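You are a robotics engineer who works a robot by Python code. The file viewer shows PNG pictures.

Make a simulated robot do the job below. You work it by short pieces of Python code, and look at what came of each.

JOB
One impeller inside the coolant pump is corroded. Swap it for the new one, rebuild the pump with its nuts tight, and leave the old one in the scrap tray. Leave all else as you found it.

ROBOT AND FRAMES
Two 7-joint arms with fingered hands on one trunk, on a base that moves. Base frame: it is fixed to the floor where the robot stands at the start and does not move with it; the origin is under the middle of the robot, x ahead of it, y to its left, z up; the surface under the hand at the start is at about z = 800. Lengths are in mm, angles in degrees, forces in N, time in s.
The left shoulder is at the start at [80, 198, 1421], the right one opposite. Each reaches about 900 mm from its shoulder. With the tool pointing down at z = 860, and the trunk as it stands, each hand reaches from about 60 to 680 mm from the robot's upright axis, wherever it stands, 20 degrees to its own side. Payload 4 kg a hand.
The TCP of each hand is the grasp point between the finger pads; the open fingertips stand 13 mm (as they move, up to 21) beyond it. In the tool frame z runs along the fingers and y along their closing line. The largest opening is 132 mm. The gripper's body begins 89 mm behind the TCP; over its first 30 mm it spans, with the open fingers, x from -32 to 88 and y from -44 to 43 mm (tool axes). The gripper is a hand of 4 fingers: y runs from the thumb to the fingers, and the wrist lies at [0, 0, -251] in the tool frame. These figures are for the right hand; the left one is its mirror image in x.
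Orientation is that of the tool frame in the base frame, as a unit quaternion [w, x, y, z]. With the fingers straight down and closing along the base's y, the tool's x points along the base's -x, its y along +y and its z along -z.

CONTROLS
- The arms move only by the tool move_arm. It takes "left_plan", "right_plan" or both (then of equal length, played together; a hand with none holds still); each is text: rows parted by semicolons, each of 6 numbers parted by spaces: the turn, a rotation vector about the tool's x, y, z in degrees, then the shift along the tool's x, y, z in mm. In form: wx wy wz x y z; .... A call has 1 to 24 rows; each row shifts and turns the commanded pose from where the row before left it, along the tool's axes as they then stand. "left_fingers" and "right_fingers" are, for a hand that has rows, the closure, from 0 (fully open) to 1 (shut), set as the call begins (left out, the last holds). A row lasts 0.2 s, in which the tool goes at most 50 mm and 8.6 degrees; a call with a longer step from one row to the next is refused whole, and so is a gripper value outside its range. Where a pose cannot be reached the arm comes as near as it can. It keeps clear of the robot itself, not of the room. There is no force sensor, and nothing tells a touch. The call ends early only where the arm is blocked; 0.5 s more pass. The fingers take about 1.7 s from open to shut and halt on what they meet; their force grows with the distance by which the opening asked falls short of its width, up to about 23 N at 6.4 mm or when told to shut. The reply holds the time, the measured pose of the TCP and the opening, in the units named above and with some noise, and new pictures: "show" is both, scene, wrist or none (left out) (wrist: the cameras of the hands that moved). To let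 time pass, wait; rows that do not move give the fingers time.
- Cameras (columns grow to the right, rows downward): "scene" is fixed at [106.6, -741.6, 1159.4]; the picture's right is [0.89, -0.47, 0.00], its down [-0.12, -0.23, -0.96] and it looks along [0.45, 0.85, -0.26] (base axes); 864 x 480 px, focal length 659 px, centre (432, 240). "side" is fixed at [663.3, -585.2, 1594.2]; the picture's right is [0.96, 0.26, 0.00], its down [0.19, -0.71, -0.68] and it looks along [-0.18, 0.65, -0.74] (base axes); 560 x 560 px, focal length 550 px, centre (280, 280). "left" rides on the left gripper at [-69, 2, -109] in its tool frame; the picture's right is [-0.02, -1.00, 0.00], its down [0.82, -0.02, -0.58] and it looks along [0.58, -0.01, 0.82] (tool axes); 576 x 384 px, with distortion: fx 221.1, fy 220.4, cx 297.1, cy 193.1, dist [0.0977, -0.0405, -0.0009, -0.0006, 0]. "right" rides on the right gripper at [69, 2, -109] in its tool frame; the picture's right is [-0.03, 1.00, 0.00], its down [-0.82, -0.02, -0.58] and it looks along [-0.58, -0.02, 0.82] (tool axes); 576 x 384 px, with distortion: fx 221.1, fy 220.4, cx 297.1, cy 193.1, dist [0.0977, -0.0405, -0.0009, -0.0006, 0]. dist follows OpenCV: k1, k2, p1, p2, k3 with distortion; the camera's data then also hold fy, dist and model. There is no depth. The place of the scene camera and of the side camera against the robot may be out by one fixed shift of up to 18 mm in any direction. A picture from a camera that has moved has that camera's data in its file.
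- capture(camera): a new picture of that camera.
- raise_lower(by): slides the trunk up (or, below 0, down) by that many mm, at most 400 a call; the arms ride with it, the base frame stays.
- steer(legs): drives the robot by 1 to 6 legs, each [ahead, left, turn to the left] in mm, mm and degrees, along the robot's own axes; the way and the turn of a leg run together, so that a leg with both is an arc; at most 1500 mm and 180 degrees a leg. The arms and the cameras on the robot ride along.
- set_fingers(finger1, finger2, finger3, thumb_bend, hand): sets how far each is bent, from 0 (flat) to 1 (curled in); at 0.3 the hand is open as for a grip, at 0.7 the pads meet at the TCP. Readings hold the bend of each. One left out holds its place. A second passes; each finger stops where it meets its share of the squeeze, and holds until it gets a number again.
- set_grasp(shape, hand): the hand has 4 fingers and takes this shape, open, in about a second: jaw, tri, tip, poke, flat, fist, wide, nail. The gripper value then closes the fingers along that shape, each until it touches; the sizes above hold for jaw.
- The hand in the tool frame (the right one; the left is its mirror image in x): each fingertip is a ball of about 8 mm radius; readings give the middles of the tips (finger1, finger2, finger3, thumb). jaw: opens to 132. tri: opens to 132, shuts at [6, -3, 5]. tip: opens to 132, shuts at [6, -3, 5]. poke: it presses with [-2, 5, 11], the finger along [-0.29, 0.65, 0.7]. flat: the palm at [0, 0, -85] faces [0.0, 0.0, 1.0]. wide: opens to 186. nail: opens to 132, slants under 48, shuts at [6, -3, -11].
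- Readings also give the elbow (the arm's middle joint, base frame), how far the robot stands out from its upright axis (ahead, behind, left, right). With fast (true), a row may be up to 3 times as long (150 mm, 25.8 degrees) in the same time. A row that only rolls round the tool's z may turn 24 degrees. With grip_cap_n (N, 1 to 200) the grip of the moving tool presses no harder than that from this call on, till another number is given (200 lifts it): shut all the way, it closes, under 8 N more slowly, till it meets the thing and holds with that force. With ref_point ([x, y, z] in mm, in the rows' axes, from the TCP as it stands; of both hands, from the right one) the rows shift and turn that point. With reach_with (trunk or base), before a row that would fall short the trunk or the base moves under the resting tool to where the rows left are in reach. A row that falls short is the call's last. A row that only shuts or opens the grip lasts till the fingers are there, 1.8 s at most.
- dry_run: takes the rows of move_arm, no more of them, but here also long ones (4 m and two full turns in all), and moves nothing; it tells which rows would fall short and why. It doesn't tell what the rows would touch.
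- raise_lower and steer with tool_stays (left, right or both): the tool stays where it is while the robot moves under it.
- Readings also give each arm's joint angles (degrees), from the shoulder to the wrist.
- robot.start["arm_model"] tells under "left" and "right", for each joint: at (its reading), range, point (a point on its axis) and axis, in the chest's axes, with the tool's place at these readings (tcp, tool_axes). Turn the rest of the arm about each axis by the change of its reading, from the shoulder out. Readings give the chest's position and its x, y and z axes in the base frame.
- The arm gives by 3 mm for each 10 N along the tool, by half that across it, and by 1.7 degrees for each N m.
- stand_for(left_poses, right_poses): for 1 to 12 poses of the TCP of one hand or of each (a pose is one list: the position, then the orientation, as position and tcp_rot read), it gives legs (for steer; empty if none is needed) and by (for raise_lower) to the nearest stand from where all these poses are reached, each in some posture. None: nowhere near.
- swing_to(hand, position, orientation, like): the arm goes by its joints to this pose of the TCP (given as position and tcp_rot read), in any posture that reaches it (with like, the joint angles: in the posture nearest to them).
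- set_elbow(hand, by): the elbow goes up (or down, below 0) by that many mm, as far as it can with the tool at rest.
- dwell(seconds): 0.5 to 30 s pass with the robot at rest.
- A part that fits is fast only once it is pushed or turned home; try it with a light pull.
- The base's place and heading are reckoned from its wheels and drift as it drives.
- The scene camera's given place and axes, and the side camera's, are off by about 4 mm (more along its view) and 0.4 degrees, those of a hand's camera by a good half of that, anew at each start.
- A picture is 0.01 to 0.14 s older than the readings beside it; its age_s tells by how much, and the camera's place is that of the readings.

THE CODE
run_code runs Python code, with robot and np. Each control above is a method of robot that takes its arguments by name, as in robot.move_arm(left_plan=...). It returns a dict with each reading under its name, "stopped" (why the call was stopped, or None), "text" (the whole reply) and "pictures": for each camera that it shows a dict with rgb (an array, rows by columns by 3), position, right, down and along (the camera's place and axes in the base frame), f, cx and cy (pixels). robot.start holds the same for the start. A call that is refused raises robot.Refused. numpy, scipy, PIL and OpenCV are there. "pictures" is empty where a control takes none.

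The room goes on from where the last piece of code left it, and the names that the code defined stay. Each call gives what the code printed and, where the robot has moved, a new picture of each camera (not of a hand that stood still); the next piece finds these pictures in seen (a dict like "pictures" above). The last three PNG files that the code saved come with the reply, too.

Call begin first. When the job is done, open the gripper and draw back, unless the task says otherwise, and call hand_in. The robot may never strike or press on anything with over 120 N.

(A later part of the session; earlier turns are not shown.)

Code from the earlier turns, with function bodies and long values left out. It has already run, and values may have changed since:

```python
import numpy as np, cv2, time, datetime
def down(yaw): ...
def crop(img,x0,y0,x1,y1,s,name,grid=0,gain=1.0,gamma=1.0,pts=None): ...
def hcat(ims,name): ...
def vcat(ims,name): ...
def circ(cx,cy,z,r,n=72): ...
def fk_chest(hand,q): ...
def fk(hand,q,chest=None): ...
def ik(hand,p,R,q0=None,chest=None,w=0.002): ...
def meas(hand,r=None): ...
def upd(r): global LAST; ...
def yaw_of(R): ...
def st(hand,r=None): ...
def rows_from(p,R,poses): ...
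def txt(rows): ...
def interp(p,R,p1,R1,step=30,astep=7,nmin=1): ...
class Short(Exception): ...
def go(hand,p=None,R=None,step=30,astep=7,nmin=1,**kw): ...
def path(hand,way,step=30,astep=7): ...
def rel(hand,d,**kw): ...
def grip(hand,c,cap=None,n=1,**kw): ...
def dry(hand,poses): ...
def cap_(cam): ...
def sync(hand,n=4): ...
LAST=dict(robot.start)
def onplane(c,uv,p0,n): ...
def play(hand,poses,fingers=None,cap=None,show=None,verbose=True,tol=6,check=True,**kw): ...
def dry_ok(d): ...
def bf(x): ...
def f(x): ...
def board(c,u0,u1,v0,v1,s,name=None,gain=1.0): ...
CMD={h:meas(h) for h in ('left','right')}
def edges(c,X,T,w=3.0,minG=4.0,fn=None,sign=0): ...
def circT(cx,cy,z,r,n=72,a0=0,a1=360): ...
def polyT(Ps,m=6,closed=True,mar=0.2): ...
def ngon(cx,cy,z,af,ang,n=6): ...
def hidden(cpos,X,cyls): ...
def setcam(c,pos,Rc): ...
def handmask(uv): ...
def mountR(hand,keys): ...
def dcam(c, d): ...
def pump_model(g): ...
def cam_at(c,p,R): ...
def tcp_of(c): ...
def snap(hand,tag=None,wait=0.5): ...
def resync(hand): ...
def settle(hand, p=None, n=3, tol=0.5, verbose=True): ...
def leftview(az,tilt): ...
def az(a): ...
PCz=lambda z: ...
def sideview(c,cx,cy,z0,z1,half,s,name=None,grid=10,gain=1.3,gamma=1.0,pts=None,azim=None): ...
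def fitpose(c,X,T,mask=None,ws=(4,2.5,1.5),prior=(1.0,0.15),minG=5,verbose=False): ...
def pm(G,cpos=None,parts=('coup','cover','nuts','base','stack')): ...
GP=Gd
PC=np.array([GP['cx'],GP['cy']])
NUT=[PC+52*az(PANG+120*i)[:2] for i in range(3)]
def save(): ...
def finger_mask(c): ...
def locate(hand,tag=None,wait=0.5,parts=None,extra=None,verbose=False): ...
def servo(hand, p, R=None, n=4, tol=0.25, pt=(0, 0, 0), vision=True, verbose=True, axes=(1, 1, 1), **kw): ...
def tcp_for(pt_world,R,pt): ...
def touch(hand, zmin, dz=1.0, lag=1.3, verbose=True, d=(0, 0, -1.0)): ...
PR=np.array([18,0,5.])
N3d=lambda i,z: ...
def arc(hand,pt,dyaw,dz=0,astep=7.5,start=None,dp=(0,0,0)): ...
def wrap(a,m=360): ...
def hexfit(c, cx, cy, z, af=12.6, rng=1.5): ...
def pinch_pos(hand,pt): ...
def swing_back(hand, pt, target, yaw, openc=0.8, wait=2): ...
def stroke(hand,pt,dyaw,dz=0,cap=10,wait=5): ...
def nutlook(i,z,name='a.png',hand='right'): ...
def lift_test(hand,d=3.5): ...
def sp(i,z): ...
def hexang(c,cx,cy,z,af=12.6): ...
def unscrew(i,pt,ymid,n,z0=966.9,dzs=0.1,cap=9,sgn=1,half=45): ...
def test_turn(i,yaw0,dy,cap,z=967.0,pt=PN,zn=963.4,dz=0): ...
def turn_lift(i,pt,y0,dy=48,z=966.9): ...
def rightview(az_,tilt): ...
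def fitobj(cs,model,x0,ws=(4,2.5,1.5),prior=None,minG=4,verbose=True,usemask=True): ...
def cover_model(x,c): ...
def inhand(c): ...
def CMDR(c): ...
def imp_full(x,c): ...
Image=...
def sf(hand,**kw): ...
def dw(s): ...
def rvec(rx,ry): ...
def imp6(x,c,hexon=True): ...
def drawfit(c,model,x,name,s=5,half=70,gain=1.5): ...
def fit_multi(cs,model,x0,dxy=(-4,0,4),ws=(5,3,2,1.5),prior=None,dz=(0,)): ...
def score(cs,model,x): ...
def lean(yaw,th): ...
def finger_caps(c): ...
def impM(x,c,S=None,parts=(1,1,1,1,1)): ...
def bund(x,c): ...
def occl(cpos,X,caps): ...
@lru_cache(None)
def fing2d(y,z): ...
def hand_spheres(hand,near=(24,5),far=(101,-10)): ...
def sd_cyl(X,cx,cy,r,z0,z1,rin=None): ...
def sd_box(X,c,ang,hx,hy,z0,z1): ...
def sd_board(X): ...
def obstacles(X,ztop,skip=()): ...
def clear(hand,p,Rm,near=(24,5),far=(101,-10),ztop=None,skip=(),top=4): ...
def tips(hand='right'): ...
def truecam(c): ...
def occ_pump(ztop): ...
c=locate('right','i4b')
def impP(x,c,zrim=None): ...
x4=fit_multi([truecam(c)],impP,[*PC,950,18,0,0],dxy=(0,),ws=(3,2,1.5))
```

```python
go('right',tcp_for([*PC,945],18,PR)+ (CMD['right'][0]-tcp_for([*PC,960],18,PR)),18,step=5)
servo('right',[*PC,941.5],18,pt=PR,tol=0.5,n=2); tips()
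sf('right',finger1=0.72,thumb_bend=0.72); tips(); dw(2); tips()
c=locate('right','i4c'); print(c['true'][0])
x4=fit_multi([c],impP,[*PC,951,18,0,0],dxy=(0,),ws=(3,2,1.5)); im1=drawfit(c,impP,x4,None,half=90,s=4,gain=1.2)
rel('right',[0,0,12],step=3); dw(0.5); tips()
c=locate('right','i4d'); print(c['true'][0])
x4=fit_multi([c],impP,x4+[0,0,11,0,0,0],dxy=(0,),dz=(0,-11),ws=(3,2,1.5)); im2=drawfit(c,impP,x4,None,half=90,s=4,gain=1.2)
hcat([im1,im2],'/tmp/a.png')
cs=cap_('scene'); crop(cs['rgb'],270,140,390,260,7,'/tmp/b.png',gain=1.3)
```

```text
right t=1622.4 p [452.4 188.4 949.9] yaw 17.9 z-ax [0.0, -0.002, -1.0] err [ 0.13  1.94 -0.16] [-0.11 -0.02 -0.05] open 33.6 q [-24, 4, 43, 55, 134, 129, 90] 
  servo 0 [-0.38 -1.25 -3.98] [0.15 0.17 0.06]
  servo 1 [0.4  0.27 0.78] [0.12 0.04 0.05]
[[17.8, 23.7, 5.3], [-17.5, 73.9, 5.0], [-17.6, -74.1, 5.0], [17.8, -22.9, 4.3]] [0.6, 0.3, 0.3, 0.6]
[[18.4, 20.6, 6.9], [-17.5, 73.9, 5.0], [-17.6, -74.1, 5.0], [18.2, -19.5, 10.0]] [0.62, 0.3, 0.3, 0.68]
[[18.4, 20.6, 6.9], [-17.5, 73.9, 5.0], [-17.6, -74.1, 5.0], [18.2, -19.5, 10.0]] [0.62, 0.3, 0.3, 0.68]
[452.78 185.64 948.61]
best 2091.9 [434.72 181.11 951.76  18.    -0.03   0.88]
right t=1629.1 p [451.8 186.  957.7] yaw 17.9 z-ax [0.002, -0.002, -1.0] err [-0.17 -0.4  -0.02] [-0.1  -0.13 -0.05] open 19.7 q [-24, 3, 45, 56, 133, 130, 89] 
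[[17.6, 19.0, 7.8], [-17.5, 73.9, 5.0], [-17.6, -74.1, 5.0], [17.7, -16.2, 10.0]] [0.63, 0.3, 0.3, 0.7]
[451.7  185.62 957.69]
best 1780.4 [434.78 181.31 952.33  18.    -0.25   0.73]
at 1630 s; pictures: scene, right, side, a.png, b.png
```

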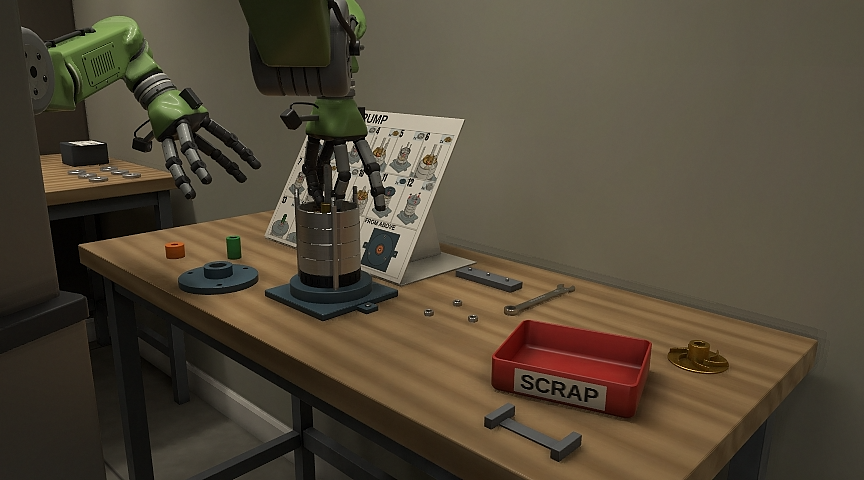

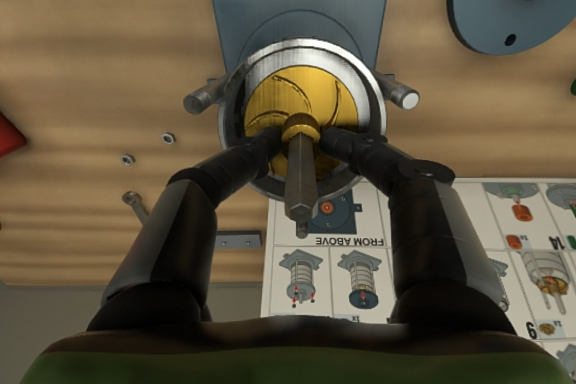

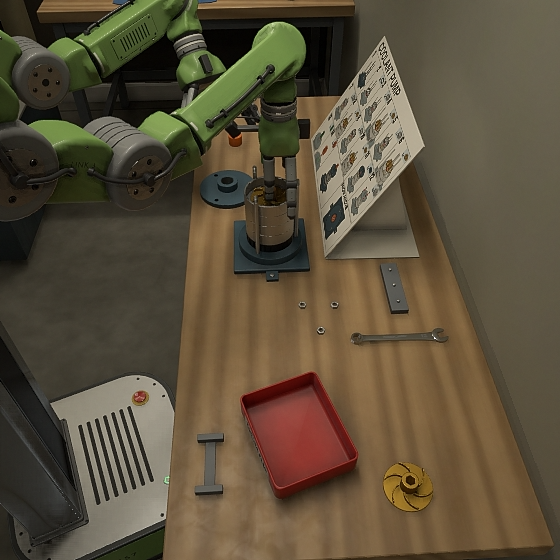

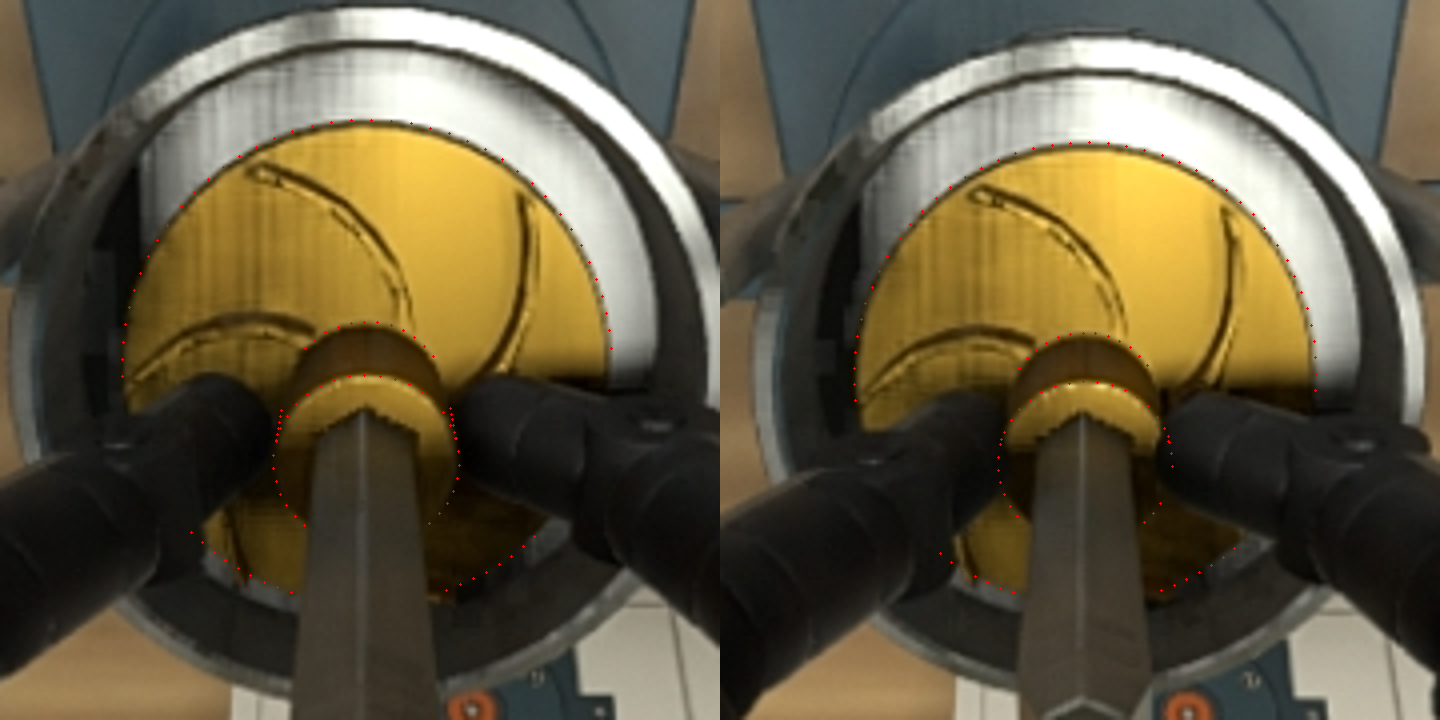

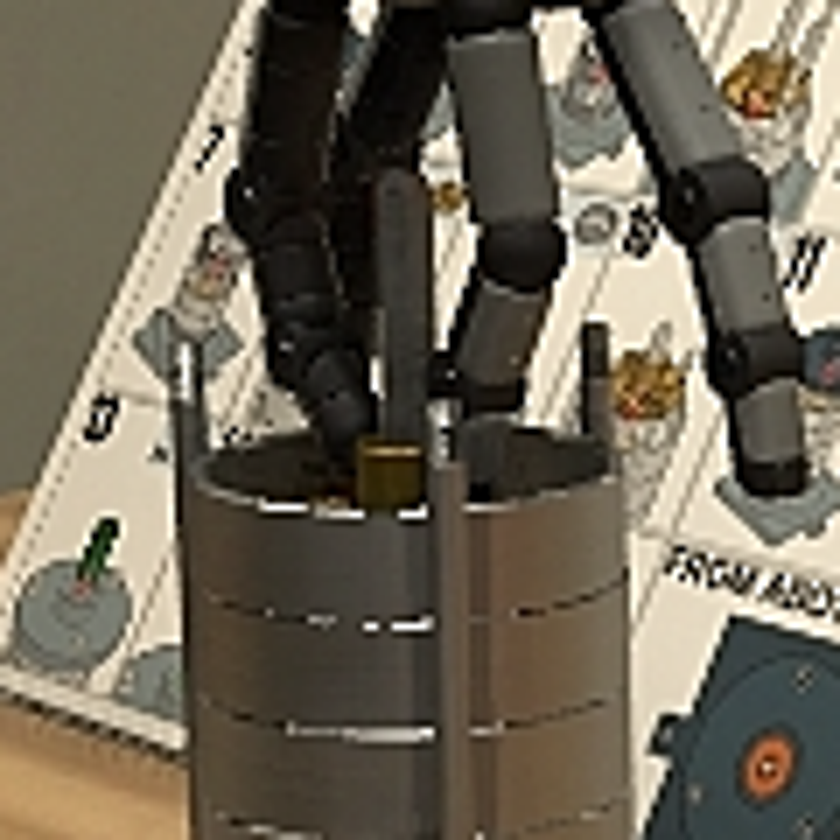

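```python
sf('right',finger1=0.6,thumb_bend=0.6); dw(1); tips()
rel('right',[0,0,-7],step=3)
servo('right',[*PC,944.3],18,pt=PR,tol=0.5,n=2); tips()
for b in (0.625,0.645,0.66,0.675,0.69):
    sf('right',finger1=b,thumb_bend=b); dw(0.7); tips(); print('   z',LAST['right_position'][2])
c=locate('right','i4c'); print(c['true'][0])
x4=fit_multi([c],impP,[*PC,951,18,0,0],dxy=(0,),ws=(3,2,1.5)); im1=drawfit(c,impP,x4,None,half=90,s=4,gain=1.2)
rel('right',[0,0,4],step=2); dw(0.5); tips()
c=locate('right','i4d'); print(c['true'][0])
x4=fit_multi([c],impP,x4+[0,0,4,0,0,0],dxy=(0,),dz=(0,-4),ws=(3,2,1.5)); im2=drawfit(c,impP,x4,None,half=90,s=4,gain=1.2)
hcat([im1,im2],'/tmp/a.png')
cs=cap_('scene'); crop(cs['rgb'],270,140,390,260,7,'/tmp/b.png',gain=1.3)
```

```text
[[17.9, 23.9, 5.3], [-17.5, 73.9, 5.0], [-17.6, -74.1, 5.0], [17.6, -24.2, 6.4]] [0.6, 0.3, 0.3, 0.6]
right t=1633.1 p [452.4 186.1 950.6] yaw 17.9 z-ax [0.002, -0.002, -1.0] err [ 0.43 -0.3  -0.12] [-0.1  -0.13 -0.05] open 34.1 q [-24, 4, 43, 56, 134, 129, 90] 
  servo 0 [ 0.17  0.11 -1.24] [0.03 0.1  0.06]
  servo 1 [ 0.35 -0.33 -0.52] [0.11 0.06 0.09]
[[17.9, 23.9, 5.3], [-17.5, 73.9, 5.0], [-17.6, -74.1, 5.0], [17.7, -21.3, 3.9]] [0.6, 0.3, 0.3, 0.6]
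[[18.1, 21.6, 4.6], [-17.5, 73.9, 5.0], [-17.6, -74.1, 5.0], [17.1, -21.1, 5.1]] [0.62, 0.3, 0.3, 0.62]
   z 948.9
[[17.7, 18.7, 5.3], [-17.5, 73.9, 5.0], [-17.6, -74.1, 5.0], [18.1, -16.6, 5.1]] [0.63, 0.3, 0.3, 0.64]
   z 948.4
[[17.7, 19.1, 5.6], [-17.5, 73.9, 5.0], [-17.6, -74.1, 5.0], [19.4, -16.9, 5.8]] [0.63, 0.3, 0.3, 0.65]
   z 948.7
[[17.6, 19.3, 5.9], [-17.5, 73.9, 5.0], [-17.6, -74.1, 5.0], [19.6, -14.1, 6.0]] [0.62, 0.3, 0.3, 0.67]
   z 948.8
[[18.4, 21.3, 7.2], [-17.5, 73.9, 5.0], [-17.6, -74.1, 5.0], [21.2, -12.9, 4.5]] [0.61, 0.3, 0.3, 0.67]
   z 949.0
[454.55 183.94 949.27]
best 1998.6 [435.15 181.41 952.24  18.    -1.3    0.56]
right t=1645.0 p [454.  182.4 951.1] yaw 18.1 z-ax [0.003, -0.006, -1.0] err [ 1.97 -4.6  -2.72] [-0.32 -0.17  0.06] open 18.9 q [-24, 3, 44, 56, 133, 129, 89] 
[[18.9, 22.5, 8.1], [-17.5, 73.9, 5.0], [-17.6, -74.1, 5.0], [18.5, -11.8, 4.8]] [0.61, 0.3, 0.3, 0.67]
[454.23 183.02 951.03]
best 1954.9 [434.89 181.19 952.29  18.    -1.28   0.95]
at 1646 s; pictures: scene, right, side, a.png, b.png
```

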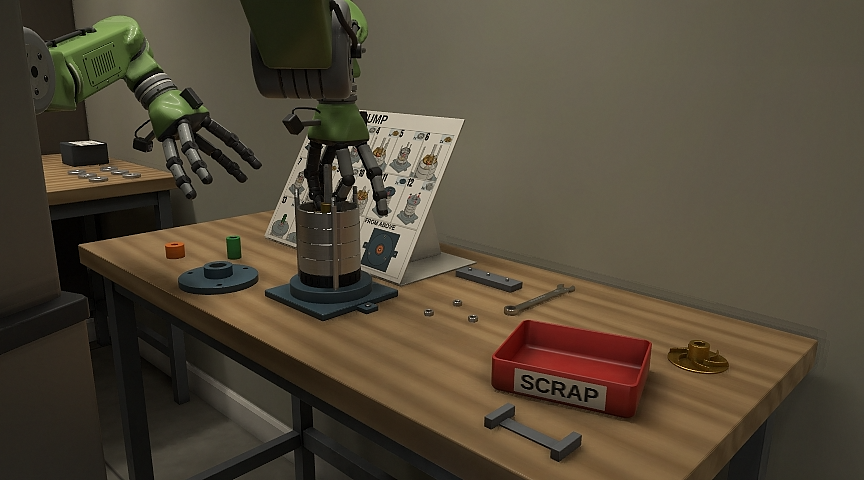

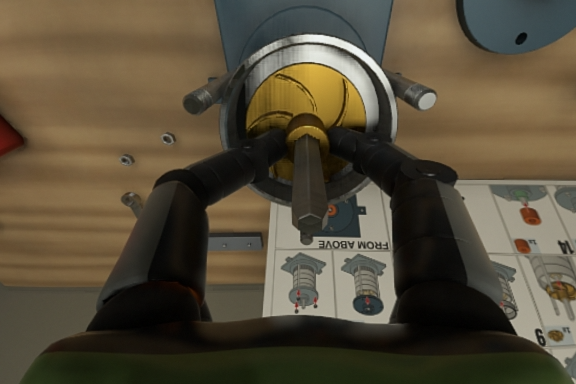

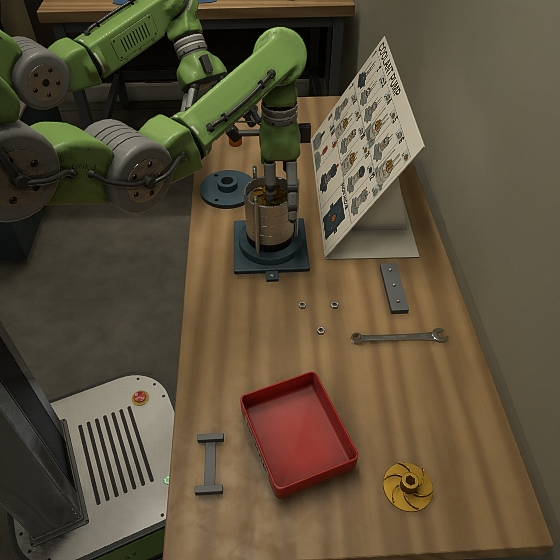

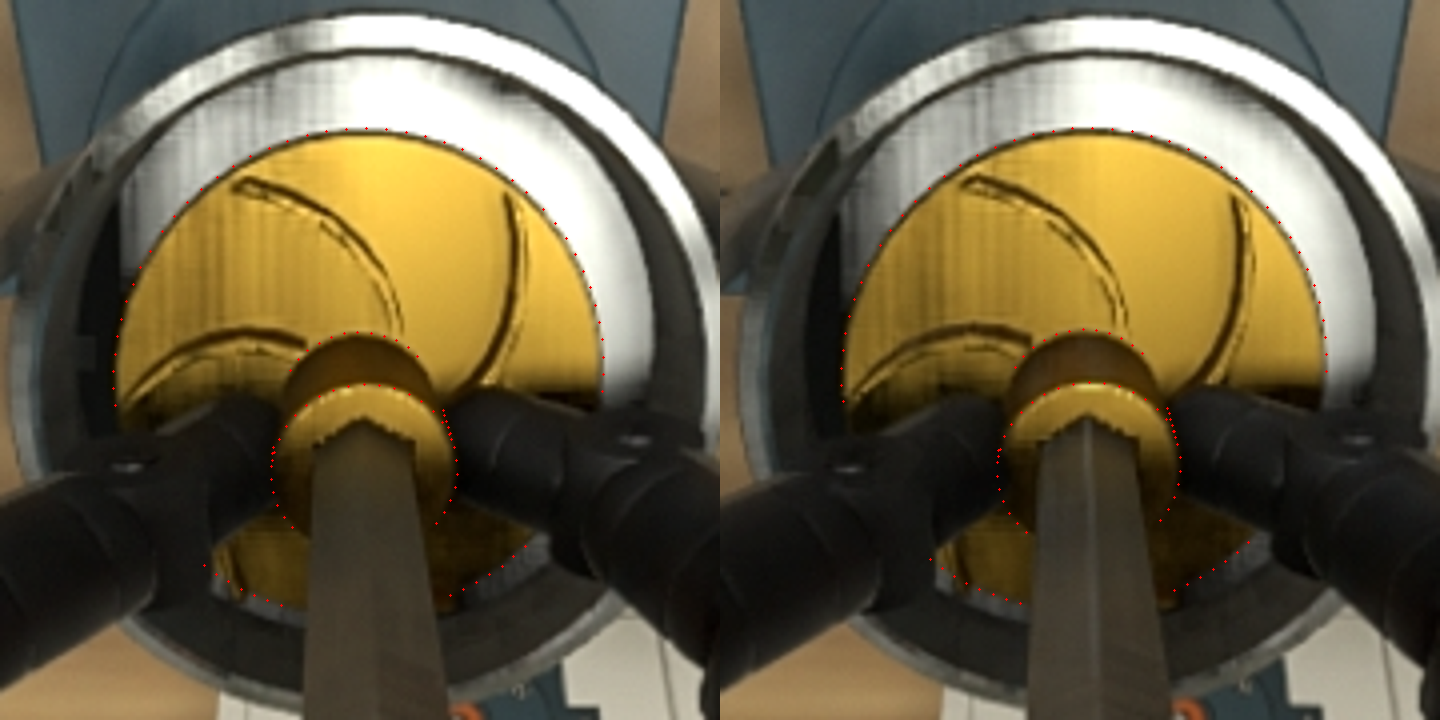

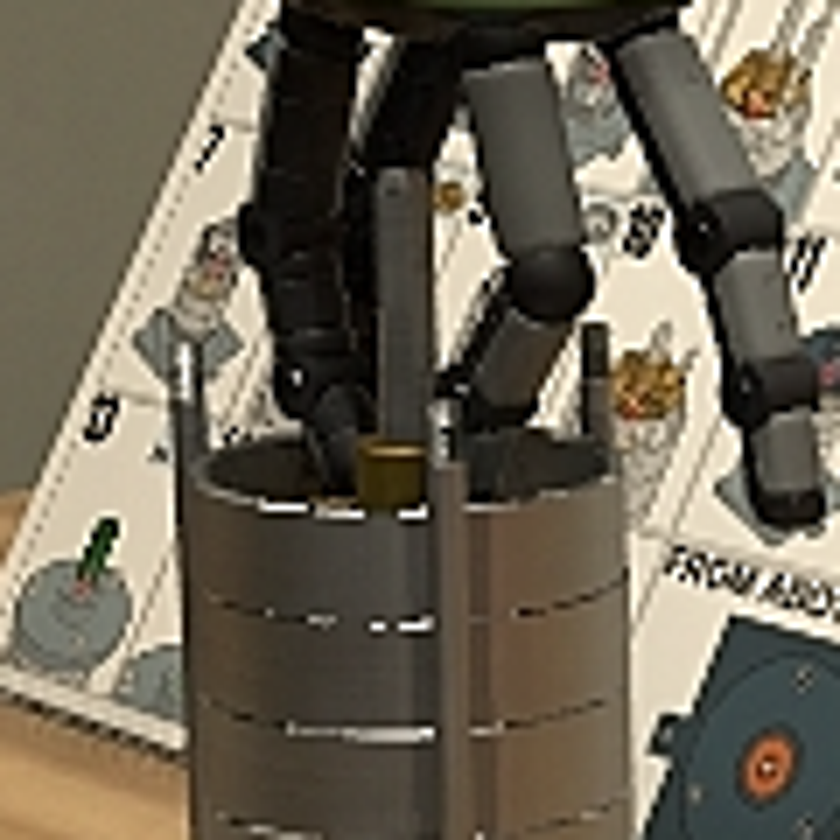

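```python
rel('right',[0,0,-4],step=2)
sf('right',finger1=0.6,thumb_bend=0.6); dw(1.5); tips()
servo('right',[*PC,944.3],18,pt=PR,tol=0.4,n=3); tips()
def err(hand='right'):
    p,Rm=meas(hand); e=p-CMD[hand][0]; print('   err tool',np.round(Rm.T@e,1),'world',np.round(e,1))
err()
for f,b in ((0.625,0.625),(0.645,0.64),(0.67,0.64)):
    sf('right',finger1=f,thumb_bend=b); dw(0.7); tips(); err()
c=locate('right','i4c'); print(c['true'][0])
x4=fit_multi([c],impP,[*PC,951,18,0,0],dxy=(0,),ws=(3,2,1.5)); im1=drawfit(c,impP,x4,None,half=90,s=4,gain=1.2)
for k in range(3):
    rel('right',[0,0,2],step=2,verbose=False); tips(); err()
c=locate('right','i4d'); print(c['true'][0])
x4=fit_multi([c],impP,x4+[0,0,5,0,0,0],dxy=(0,),dz=(0,-5),ws=(3,2,1.5)); im2=drawfit(c,impP,x4,None,half=90,s=4,gain=1.2)
hcat([im1,im2],'/tmp/a.png')
cs=cap_('scene'); crop(cs['rgb'],270,140,390,260,7,'/tmp/b.png',gain=1.3)
```

```text
right t=1646.6 p [454.  183.5 949.7] yaw 18.1 z-ax [0.002, -0.002, -1.0] err [ 1.97 -3.5  -0.12] [-0.1  -0.13  0.06] open 18.9 q [-24, 3, 44, 56, 134, 129, 89] 
[[18.2, 21.6, 9.5], [-17.5, 73.9, 5.0], [-17.6, -74.1, 5.0], [19.3, -21.6, 5.7]] [0.61, 0.3, 0.3, 0.6]
  servo 0 [ 0.21  1.51 -0.23] [-0.03  0.07 -0.11]
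  servo 1 [ 0.08 -0.26 -0.55] [-0.18  0.13 -0.13]
[[18.2, 23.4, 7.1], [-17.5, 73.9, 5.0], [-17.6, -74.1, 5.0], [18.9, -23.3, 4.3]] [0.6, 0.3, 0.3, 0.6]
   err tool [ 0.6 -0.9  0. ] world [-0.3 -1.  -0. ]
[[18.3, 22.1, 5.5], [-17.5, 73.9, 5.0], [-17.6, -74.1, 5.0], [18.1, -21.1, 4.5]] [0.62, 0.3, 0.3, 0.62]
   err tool [ 0.4 -0.7 -0.1] world [-0.2 -0.8  0.1]
[[17.2, 18.1, 5.0], [-17.5, 73.9, 5.0], [-17.6, -74.1, 5.0], [19.1, -18.5, 4.2]] [0.64, 0.3, 0.3, 0.63]
   err tool [-0.6 -0.8  0.6] world [ 0.8 -0.6 -0.6]
[[18.6, 17.6, 6.5], [-17.5, 73.9, 5.0], [-17.6, -74.1, 5.0], [19.7, -18.7, 3.7]] [0.64, 0.3, 0.3, 0.62]
   err tool [-1.1  0.5  0.6] world [ 0.9  0.8 -0.6]
[453.01 187.19 949.92]
best 2025.4 [435.22 180.56 951.93  18.    -0.22   0.87]
[[18.4, 17.2, 7.0], [-17.5, 73.9, 5.0], [-17.6, -74.1, 5.0], [19.3, -17.6, 6.3]] [0.64, 0.3, 0.3, 0.65]
   err tool [0.5 0.3 1.5] world [-0.6  0.1 -1.5]
[[18.4, 17.2, 7.0], [-17.5, 73.9, 5.0], [-17.6, -74.1, 5.0], [19.3, -17.6, 6.3]] [0.64, 0.3, 0.3, 0.65]
   err tool [-0.4  0.5  2.1] world [ 0.2  0.6 -2.1]
[[18.4, 17.2, 7.0], [-17.5, 73.9, 5.0], [-17.6, -74.1, 5.0], [19.3, -17.6, 6.3]] [0.64, 0.3, 0.3, 0.65]
   err tool [-0.6  0.9  1.2] world [ 0.3  1.1 -1.2]
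[451.56 187.74 955.29]
best 1957.2 [434.12 180.86 955.2   18.    -0.35   1.88]
at 1659 s; pictures: scene, right, side, a.png, b.png
```

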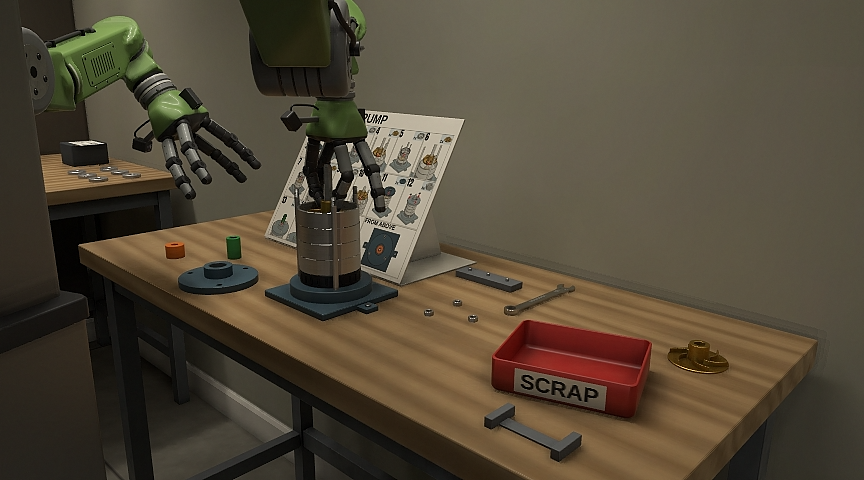

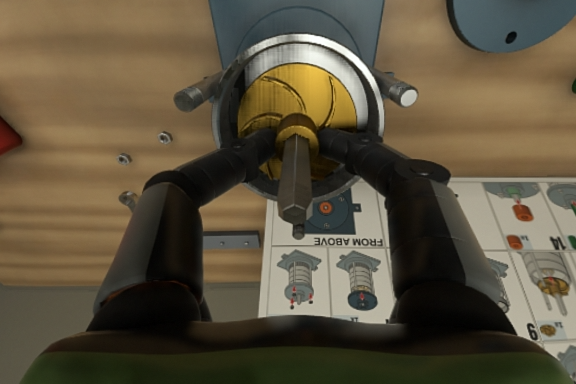

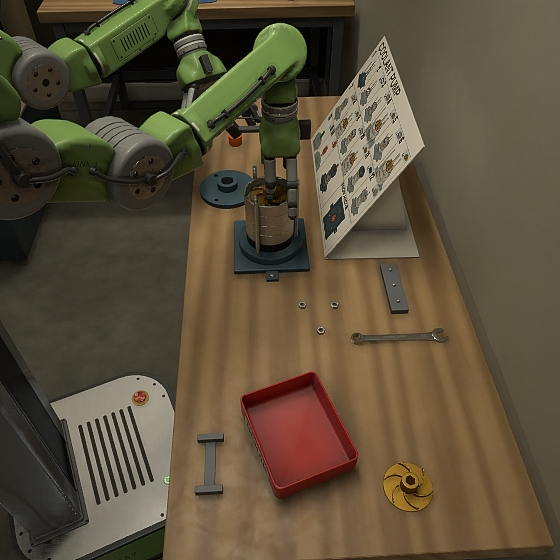

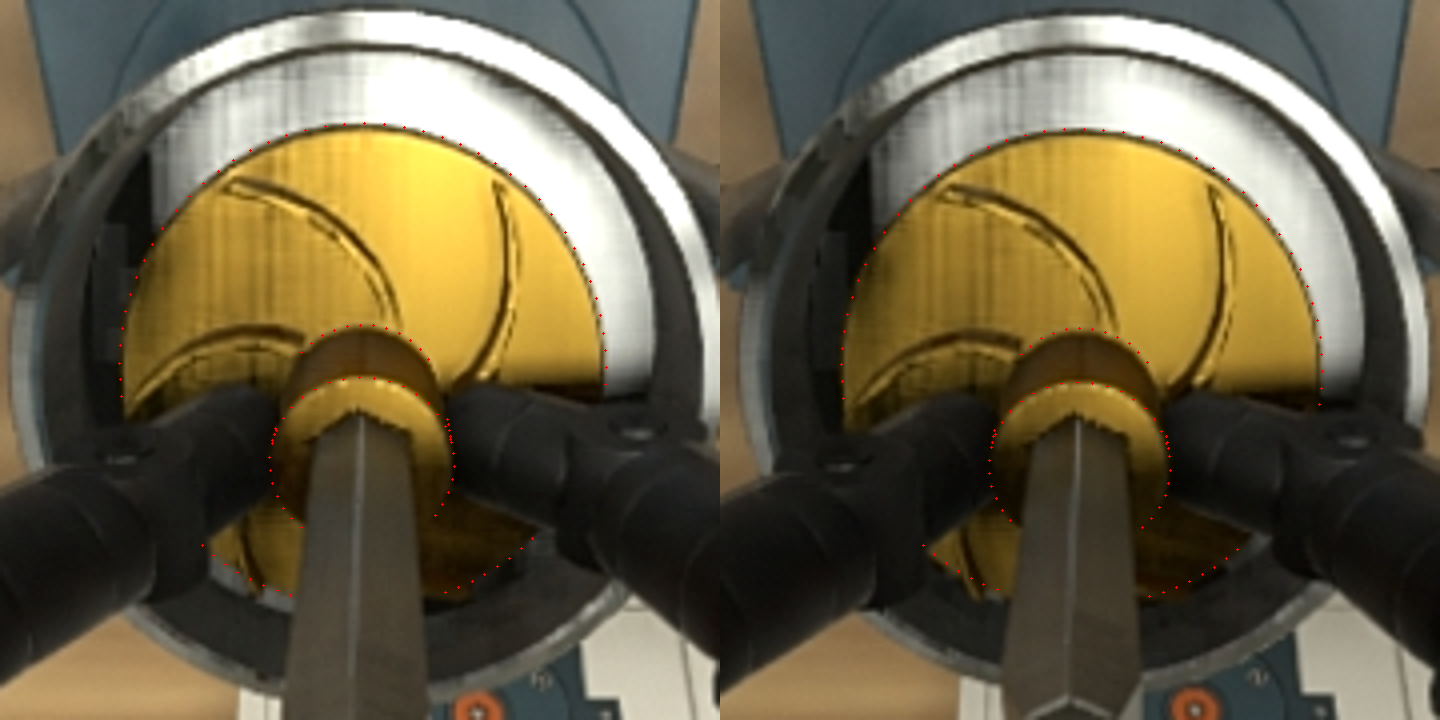

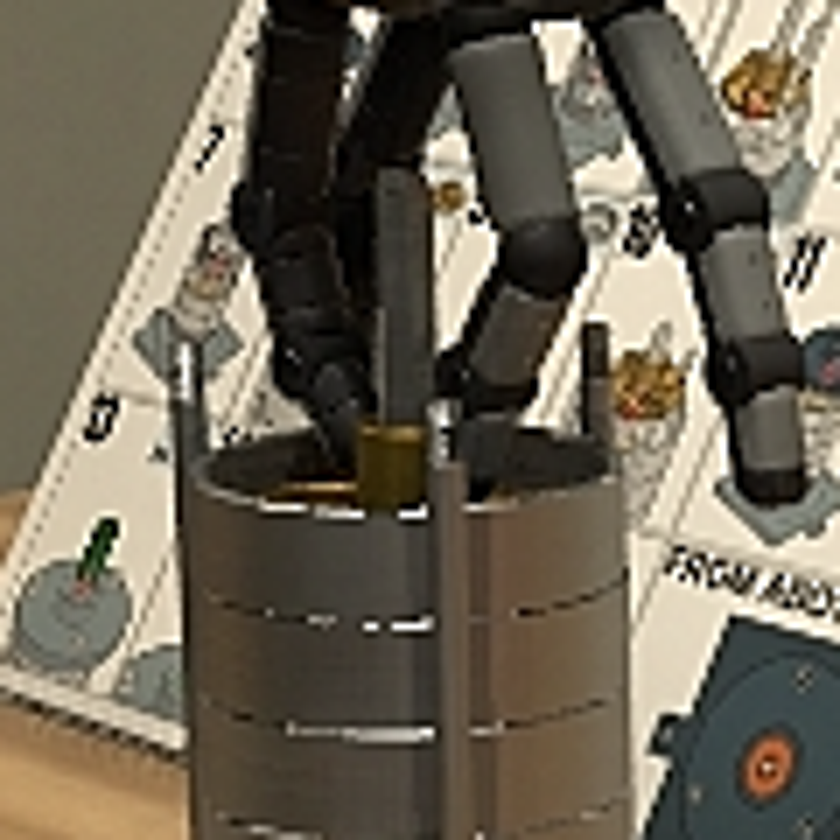

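```python
def lift_check(hand,dz,x,step=3,model=None,tag=None,recentre=True):
    rel(hand,[0,0,dz],step=step,verbose=False)
    c=locate(hand,tag,wait=0.3)
    x=x+np.array([0,0,dz,0,0,0])
    x=fitobj([c],model or impP,x,ws=(3,2,1.5),verbose=False)
    p,Rm=meas(hand); e=p-CMD[hand][0]
    print('tcp',np.round(c['true'][0],1),'imp',np.round(x,1),'rel z',round(x[2]-c['true'][0][2],1),'err',np.round(e,1),LAST[hand+'_fingertips'][0],LAST[hand+'_fingertips'][3])
    return x,c
for k in range(6):
    x4,c=lift_check('right',8,x4)
    if x4[2]-c['true'][0][2]<-2.5: print('slipping'); break
drawfit(c,impP,x4,'/tmp/a.png',half=90,s=4,gain=1.2)
cs=cap_('scene'); crop(cs['rgb'],270,110,390,230,7,'/tmp/b.png',gain=1.3)
```

```text
Traceback (most recent call last):
  File "code105", line 11, in <module>
    x4,c=lift_check('right',8,x4)
         ~~~~~~~~~~^^^^^^^^^^^^^^
  File "code105", line 4, in lift_check
    c=locate(hand,tag,wait=0.3)
Refused: 0.3 is not a number from 0.5 to 30
at 1660 s; pictures: scene, right, side
```

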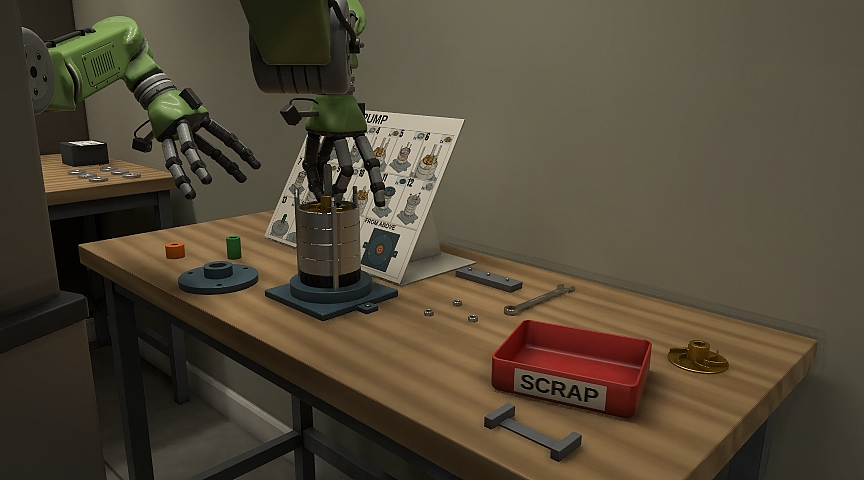

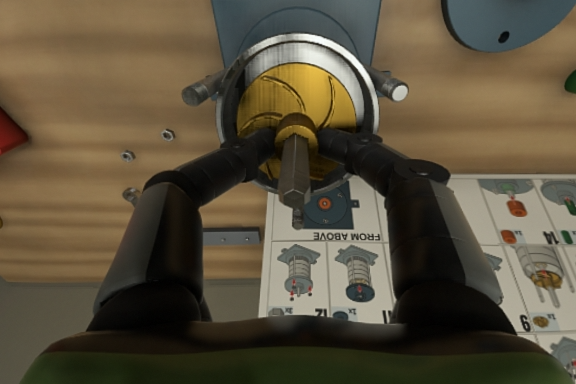

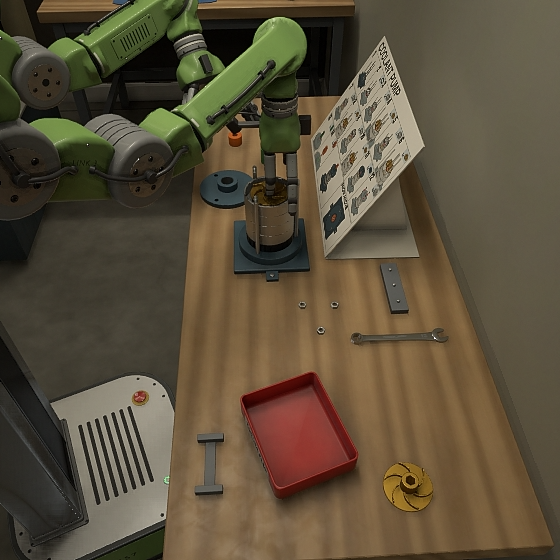

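```python
def lift_check(hand,dz,x,step=3,model=None,tag=None,dxy=(0,0)):
    rel(hand,[dxy[0],dxy[1],dz],step=step,verbose=False)
    c=locate(hand,tag)
    x=x+np.array([0,0,dz,0,0,0])
    x=fitobj([c],model or impP,x,ws=(3,2,1.5),verbose=False)
    p,Rm=meas(hand); e=p-CMD[hand][0]
    print('tcp',np.round(c['true'][0],1),'imp',np.round(x,1),'rel z',round(x[2]-c['true'][0][2],1),'err',np.round(e,1),LAST[hand+'_fingertips'][0],LAST[hand+'_fingertips'][3])
    return x,c
x4[2]+=8
for k in range(5):
    x4,c=lift_check('right',8,x4)
    if x4[2]-c['true'][0][2]<-2.5: print('slipping'); break
drawfit(c,impP,x4,'/tmp/a.png',half=90,s=4,gain=1.2)
cs=cap_('scene'); crop(cs['rgb'],270,110,390,230,7,'/tmp/b.png',gain=1.3)
```

```text
tcp [452.9 188.2 972.2] imp [435.1 181.1 972.8  18.   -0.3   0.8] rel z 0.6 err [0.3 1.2 0.9] [17.6, 15.8, 6.6] [19.3, -17.6, 6.3]
tcp [453.5 188.5 979.9] imp [435.4 181.3 979.8  18.   -0.6   1.1] rel z -0.0 err [ 0.9  1.5 -0.1] [17.6, 15.8, 6.6] [19.3, -17.6, 6.3]
tcp [453.1 188.7 987.2] imp [435.2 181.4 987.1  18.   -0.7   1.3] rel z -0.0 err [ 0.6  1.8 -0.4] [17.6, 15.8, 6.6] [19.3, -17.6, 6.3]
tcp [453.1 187.9 996.4] imp [435.1 180.9 996.3  18.   -0.5   0.5] rel z -0.2 err [0.8 0.4 0.9] [17.6, 15.8, 6.6] [19.3, -17.6, 6.3]
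tcp [ 453.6  187.9 1003.7] imp [ 435.2  181.  1002.7   18.    -0.5    0.6] rel z -1.0 err [ 1.3  1.  -0.2] [17.6, 15.8, 6.6] [19.3, -17.6, 6.3]
at 1667 s; pictures: scene, right, side, a.png, b.png
```

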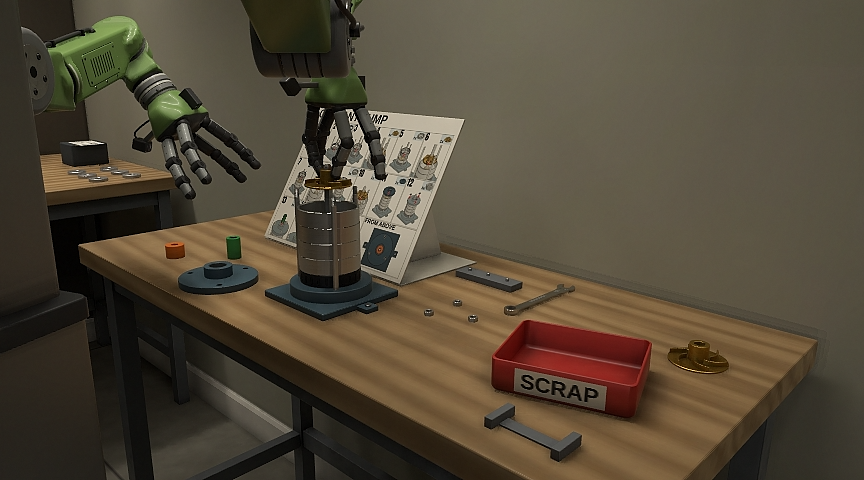

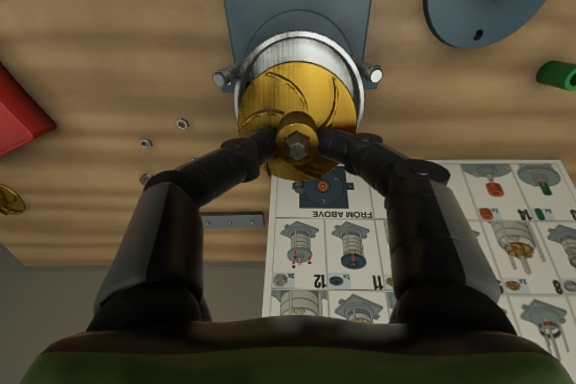

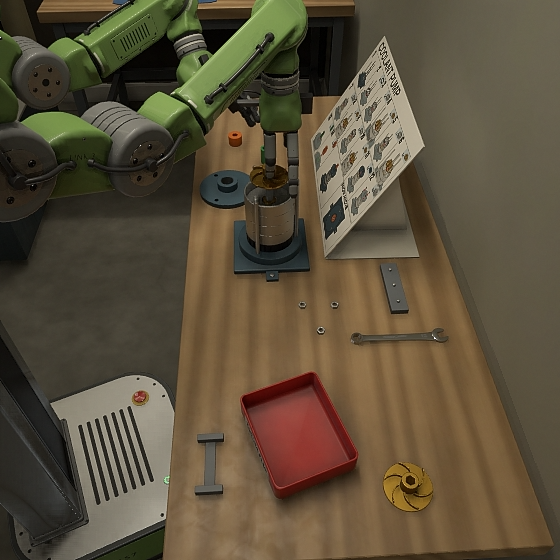

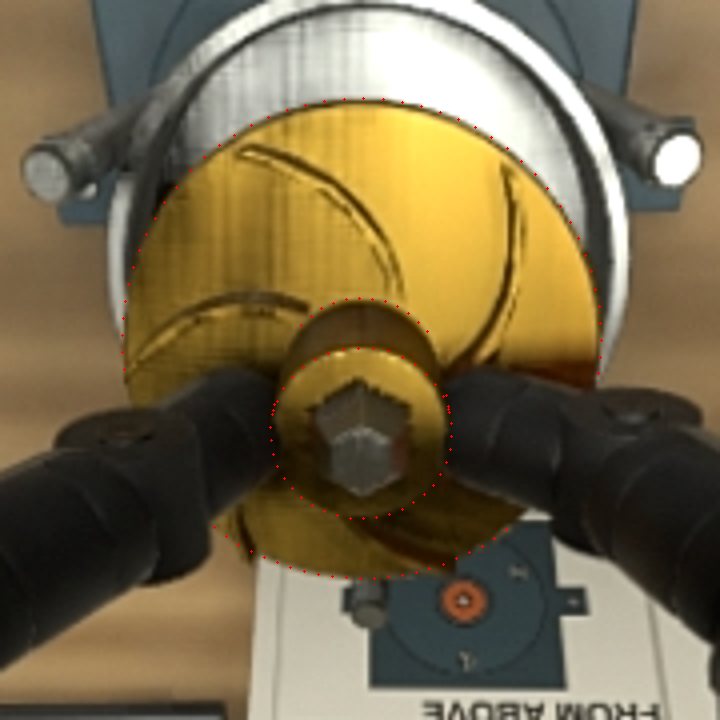

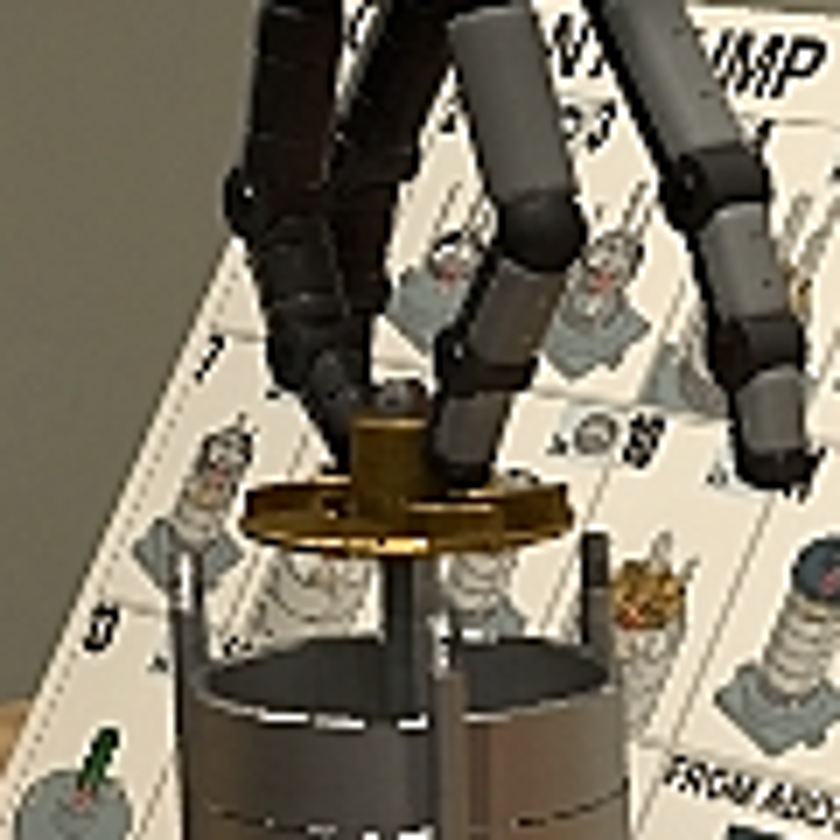

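```python
for k in range(4):
    x4,c=lift_check('right',10,x4,tag=f'i4_up{k}')
OCC=[]
xh=fitobj([inhand(c)],impM,[*(x4[:3]-c['true'][0]),18,0,0],ws=(3,2,1.5))
drawfit(inhand(c),impM,xh,'/tmp/a.png',half=90,s=4,gain=1.2)
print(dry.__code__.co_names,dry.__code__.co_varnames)
for spot,yaw in(((775,-95),18),((775,-95),-42),((775,-95),78),((775,-95),138)):
    p=tcp_for([*spot,817],yaw,PR)
    print(spot,yaw,dry('right',[(np.array([640,-20,1040.]),down((yaw+18)/2)),(p+[0,0,100],down(yaw)),(p,down(yaw))]), clear('right',p,down(yaw),near=(25,5),far=(74,5)))
```

```text
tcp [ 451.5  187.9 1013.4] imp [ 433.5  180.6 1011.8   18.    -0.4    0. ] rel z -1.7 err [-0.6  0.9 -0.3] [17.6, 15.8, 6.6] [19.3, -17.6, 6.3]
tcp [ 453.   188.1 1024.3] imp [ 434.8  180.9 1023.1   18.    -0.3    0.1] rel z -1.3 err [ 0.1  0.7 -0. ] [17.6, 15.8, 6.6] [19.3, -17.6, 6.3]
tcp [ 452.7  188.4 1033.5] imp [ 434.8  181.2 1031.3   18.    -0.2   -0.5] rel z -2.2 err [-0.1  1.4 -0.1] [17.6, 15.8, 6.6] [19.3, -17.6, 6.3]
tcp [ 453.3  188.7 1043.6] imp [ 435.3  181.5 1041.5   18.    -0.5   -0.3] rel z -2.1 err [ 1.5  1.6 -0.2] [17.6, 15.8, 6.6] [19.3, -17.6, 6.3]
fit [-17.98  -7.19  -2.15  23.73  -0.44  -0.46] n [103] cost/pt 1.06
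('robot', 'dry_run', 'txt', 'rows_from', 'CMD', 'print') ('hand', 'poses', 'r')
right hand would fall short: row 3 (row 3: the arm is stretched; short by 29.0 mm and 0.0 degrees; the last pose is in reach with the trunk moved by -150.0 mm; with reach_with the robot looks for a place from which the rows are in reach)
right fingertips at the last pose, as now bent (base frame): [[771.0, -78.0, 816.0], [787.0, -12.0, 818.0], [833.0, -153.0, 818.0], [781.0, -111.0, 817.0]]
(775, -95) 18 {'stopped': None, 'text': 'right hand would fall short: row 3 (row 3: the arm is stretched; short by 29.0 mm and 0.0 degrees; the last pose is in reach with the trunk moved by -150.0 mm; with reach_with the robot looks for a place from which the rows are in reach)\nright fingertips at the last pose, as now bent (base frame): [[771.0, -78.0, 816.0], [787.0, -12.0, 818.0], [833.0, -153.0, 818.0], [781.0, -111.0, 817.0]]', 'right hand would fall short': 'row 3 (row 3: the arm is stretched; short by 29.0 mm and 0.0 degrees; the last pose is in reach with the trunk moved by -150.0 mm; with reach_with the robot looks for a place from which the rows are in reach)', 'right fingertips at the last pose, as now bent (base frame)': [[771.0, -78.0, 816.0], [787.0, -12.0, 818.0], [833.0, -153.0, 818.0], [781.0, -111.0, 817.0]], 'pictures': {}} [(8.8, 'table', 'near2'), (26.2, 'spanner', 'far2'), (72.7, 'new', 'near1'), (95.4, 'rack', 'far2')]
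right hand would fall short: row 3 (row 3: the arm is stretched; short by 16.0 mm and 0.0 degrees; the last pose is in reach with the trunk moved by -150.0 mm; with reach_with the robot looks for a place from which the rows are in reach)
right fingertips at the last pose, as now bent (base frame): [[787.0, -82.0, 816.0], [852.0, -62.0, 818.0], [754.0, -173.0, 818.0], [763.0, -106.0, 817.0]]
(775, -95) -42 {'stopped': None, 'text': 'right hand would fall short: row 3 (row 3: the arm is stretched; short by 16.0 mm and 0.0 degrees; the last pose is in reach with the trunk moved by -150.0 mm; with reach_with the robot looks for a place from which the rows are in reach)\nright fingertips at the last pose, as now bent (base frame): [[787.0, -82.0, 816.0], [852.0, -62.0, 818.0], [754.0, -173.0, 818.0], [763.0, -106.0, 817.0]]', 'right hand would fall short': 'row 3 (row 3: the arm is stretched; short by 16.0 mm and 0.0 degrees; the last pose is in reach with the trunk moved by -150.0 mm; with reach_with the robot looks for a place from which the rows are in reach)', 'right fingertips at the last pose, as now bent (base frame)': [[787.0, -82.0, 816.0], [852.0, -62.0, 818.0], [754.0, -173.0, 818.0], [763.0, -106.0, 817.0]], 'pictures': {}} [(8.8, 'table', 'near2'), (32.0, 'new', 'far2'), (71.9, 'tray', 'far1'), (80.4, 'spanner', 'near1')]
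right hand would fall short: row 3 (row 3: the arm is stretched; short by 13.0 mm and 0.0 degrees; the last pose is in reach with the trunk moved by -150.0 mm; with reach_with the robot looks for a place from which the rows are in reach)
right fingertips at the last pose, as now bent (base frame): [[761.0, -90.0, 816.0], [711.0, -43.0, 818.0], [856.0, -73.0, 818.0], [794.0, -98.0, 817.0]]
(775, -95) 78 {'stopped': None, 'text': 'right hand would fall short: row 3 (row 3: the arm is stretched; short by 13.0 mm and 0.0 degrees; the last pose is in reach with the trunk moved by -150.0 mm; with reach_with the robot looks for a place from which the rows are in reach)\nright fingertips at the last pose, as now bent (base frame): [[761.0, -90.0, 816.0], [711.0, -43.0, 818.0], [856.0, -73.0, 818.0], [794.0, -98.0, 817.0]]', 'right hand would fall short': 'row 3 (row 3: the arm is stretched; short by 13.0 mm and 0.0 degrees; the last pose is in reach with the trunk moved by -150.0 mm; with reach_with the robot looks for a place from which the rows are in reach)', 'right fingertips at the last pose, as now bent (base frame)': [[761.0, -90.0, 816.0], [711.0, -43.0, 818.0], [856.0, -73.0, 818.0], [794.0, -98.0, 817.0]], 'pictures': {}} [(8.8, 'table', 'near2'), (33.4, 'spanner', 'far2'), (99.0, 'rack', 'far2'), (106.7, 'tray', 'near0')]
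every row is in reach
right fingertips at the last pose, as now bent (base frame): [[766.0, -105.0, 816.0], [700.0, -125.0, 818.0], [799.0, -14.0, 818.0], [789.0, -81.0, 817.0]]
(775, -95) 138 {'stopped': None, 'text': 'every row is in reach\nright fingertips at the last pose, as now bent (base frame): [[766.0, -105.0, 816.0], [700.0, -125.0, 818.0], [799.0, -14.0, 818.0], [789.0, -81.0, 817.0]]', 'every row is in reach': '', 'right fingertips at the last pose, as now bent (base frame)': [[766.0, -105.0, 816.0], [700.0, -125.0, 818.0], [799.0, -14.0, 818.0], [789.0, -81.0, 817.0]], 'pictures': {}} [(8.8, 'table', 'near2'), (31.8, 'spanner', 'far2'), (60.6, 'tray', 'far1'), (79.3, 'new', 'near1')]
at 1674 s; pictures: scene, right, side, a.png
```

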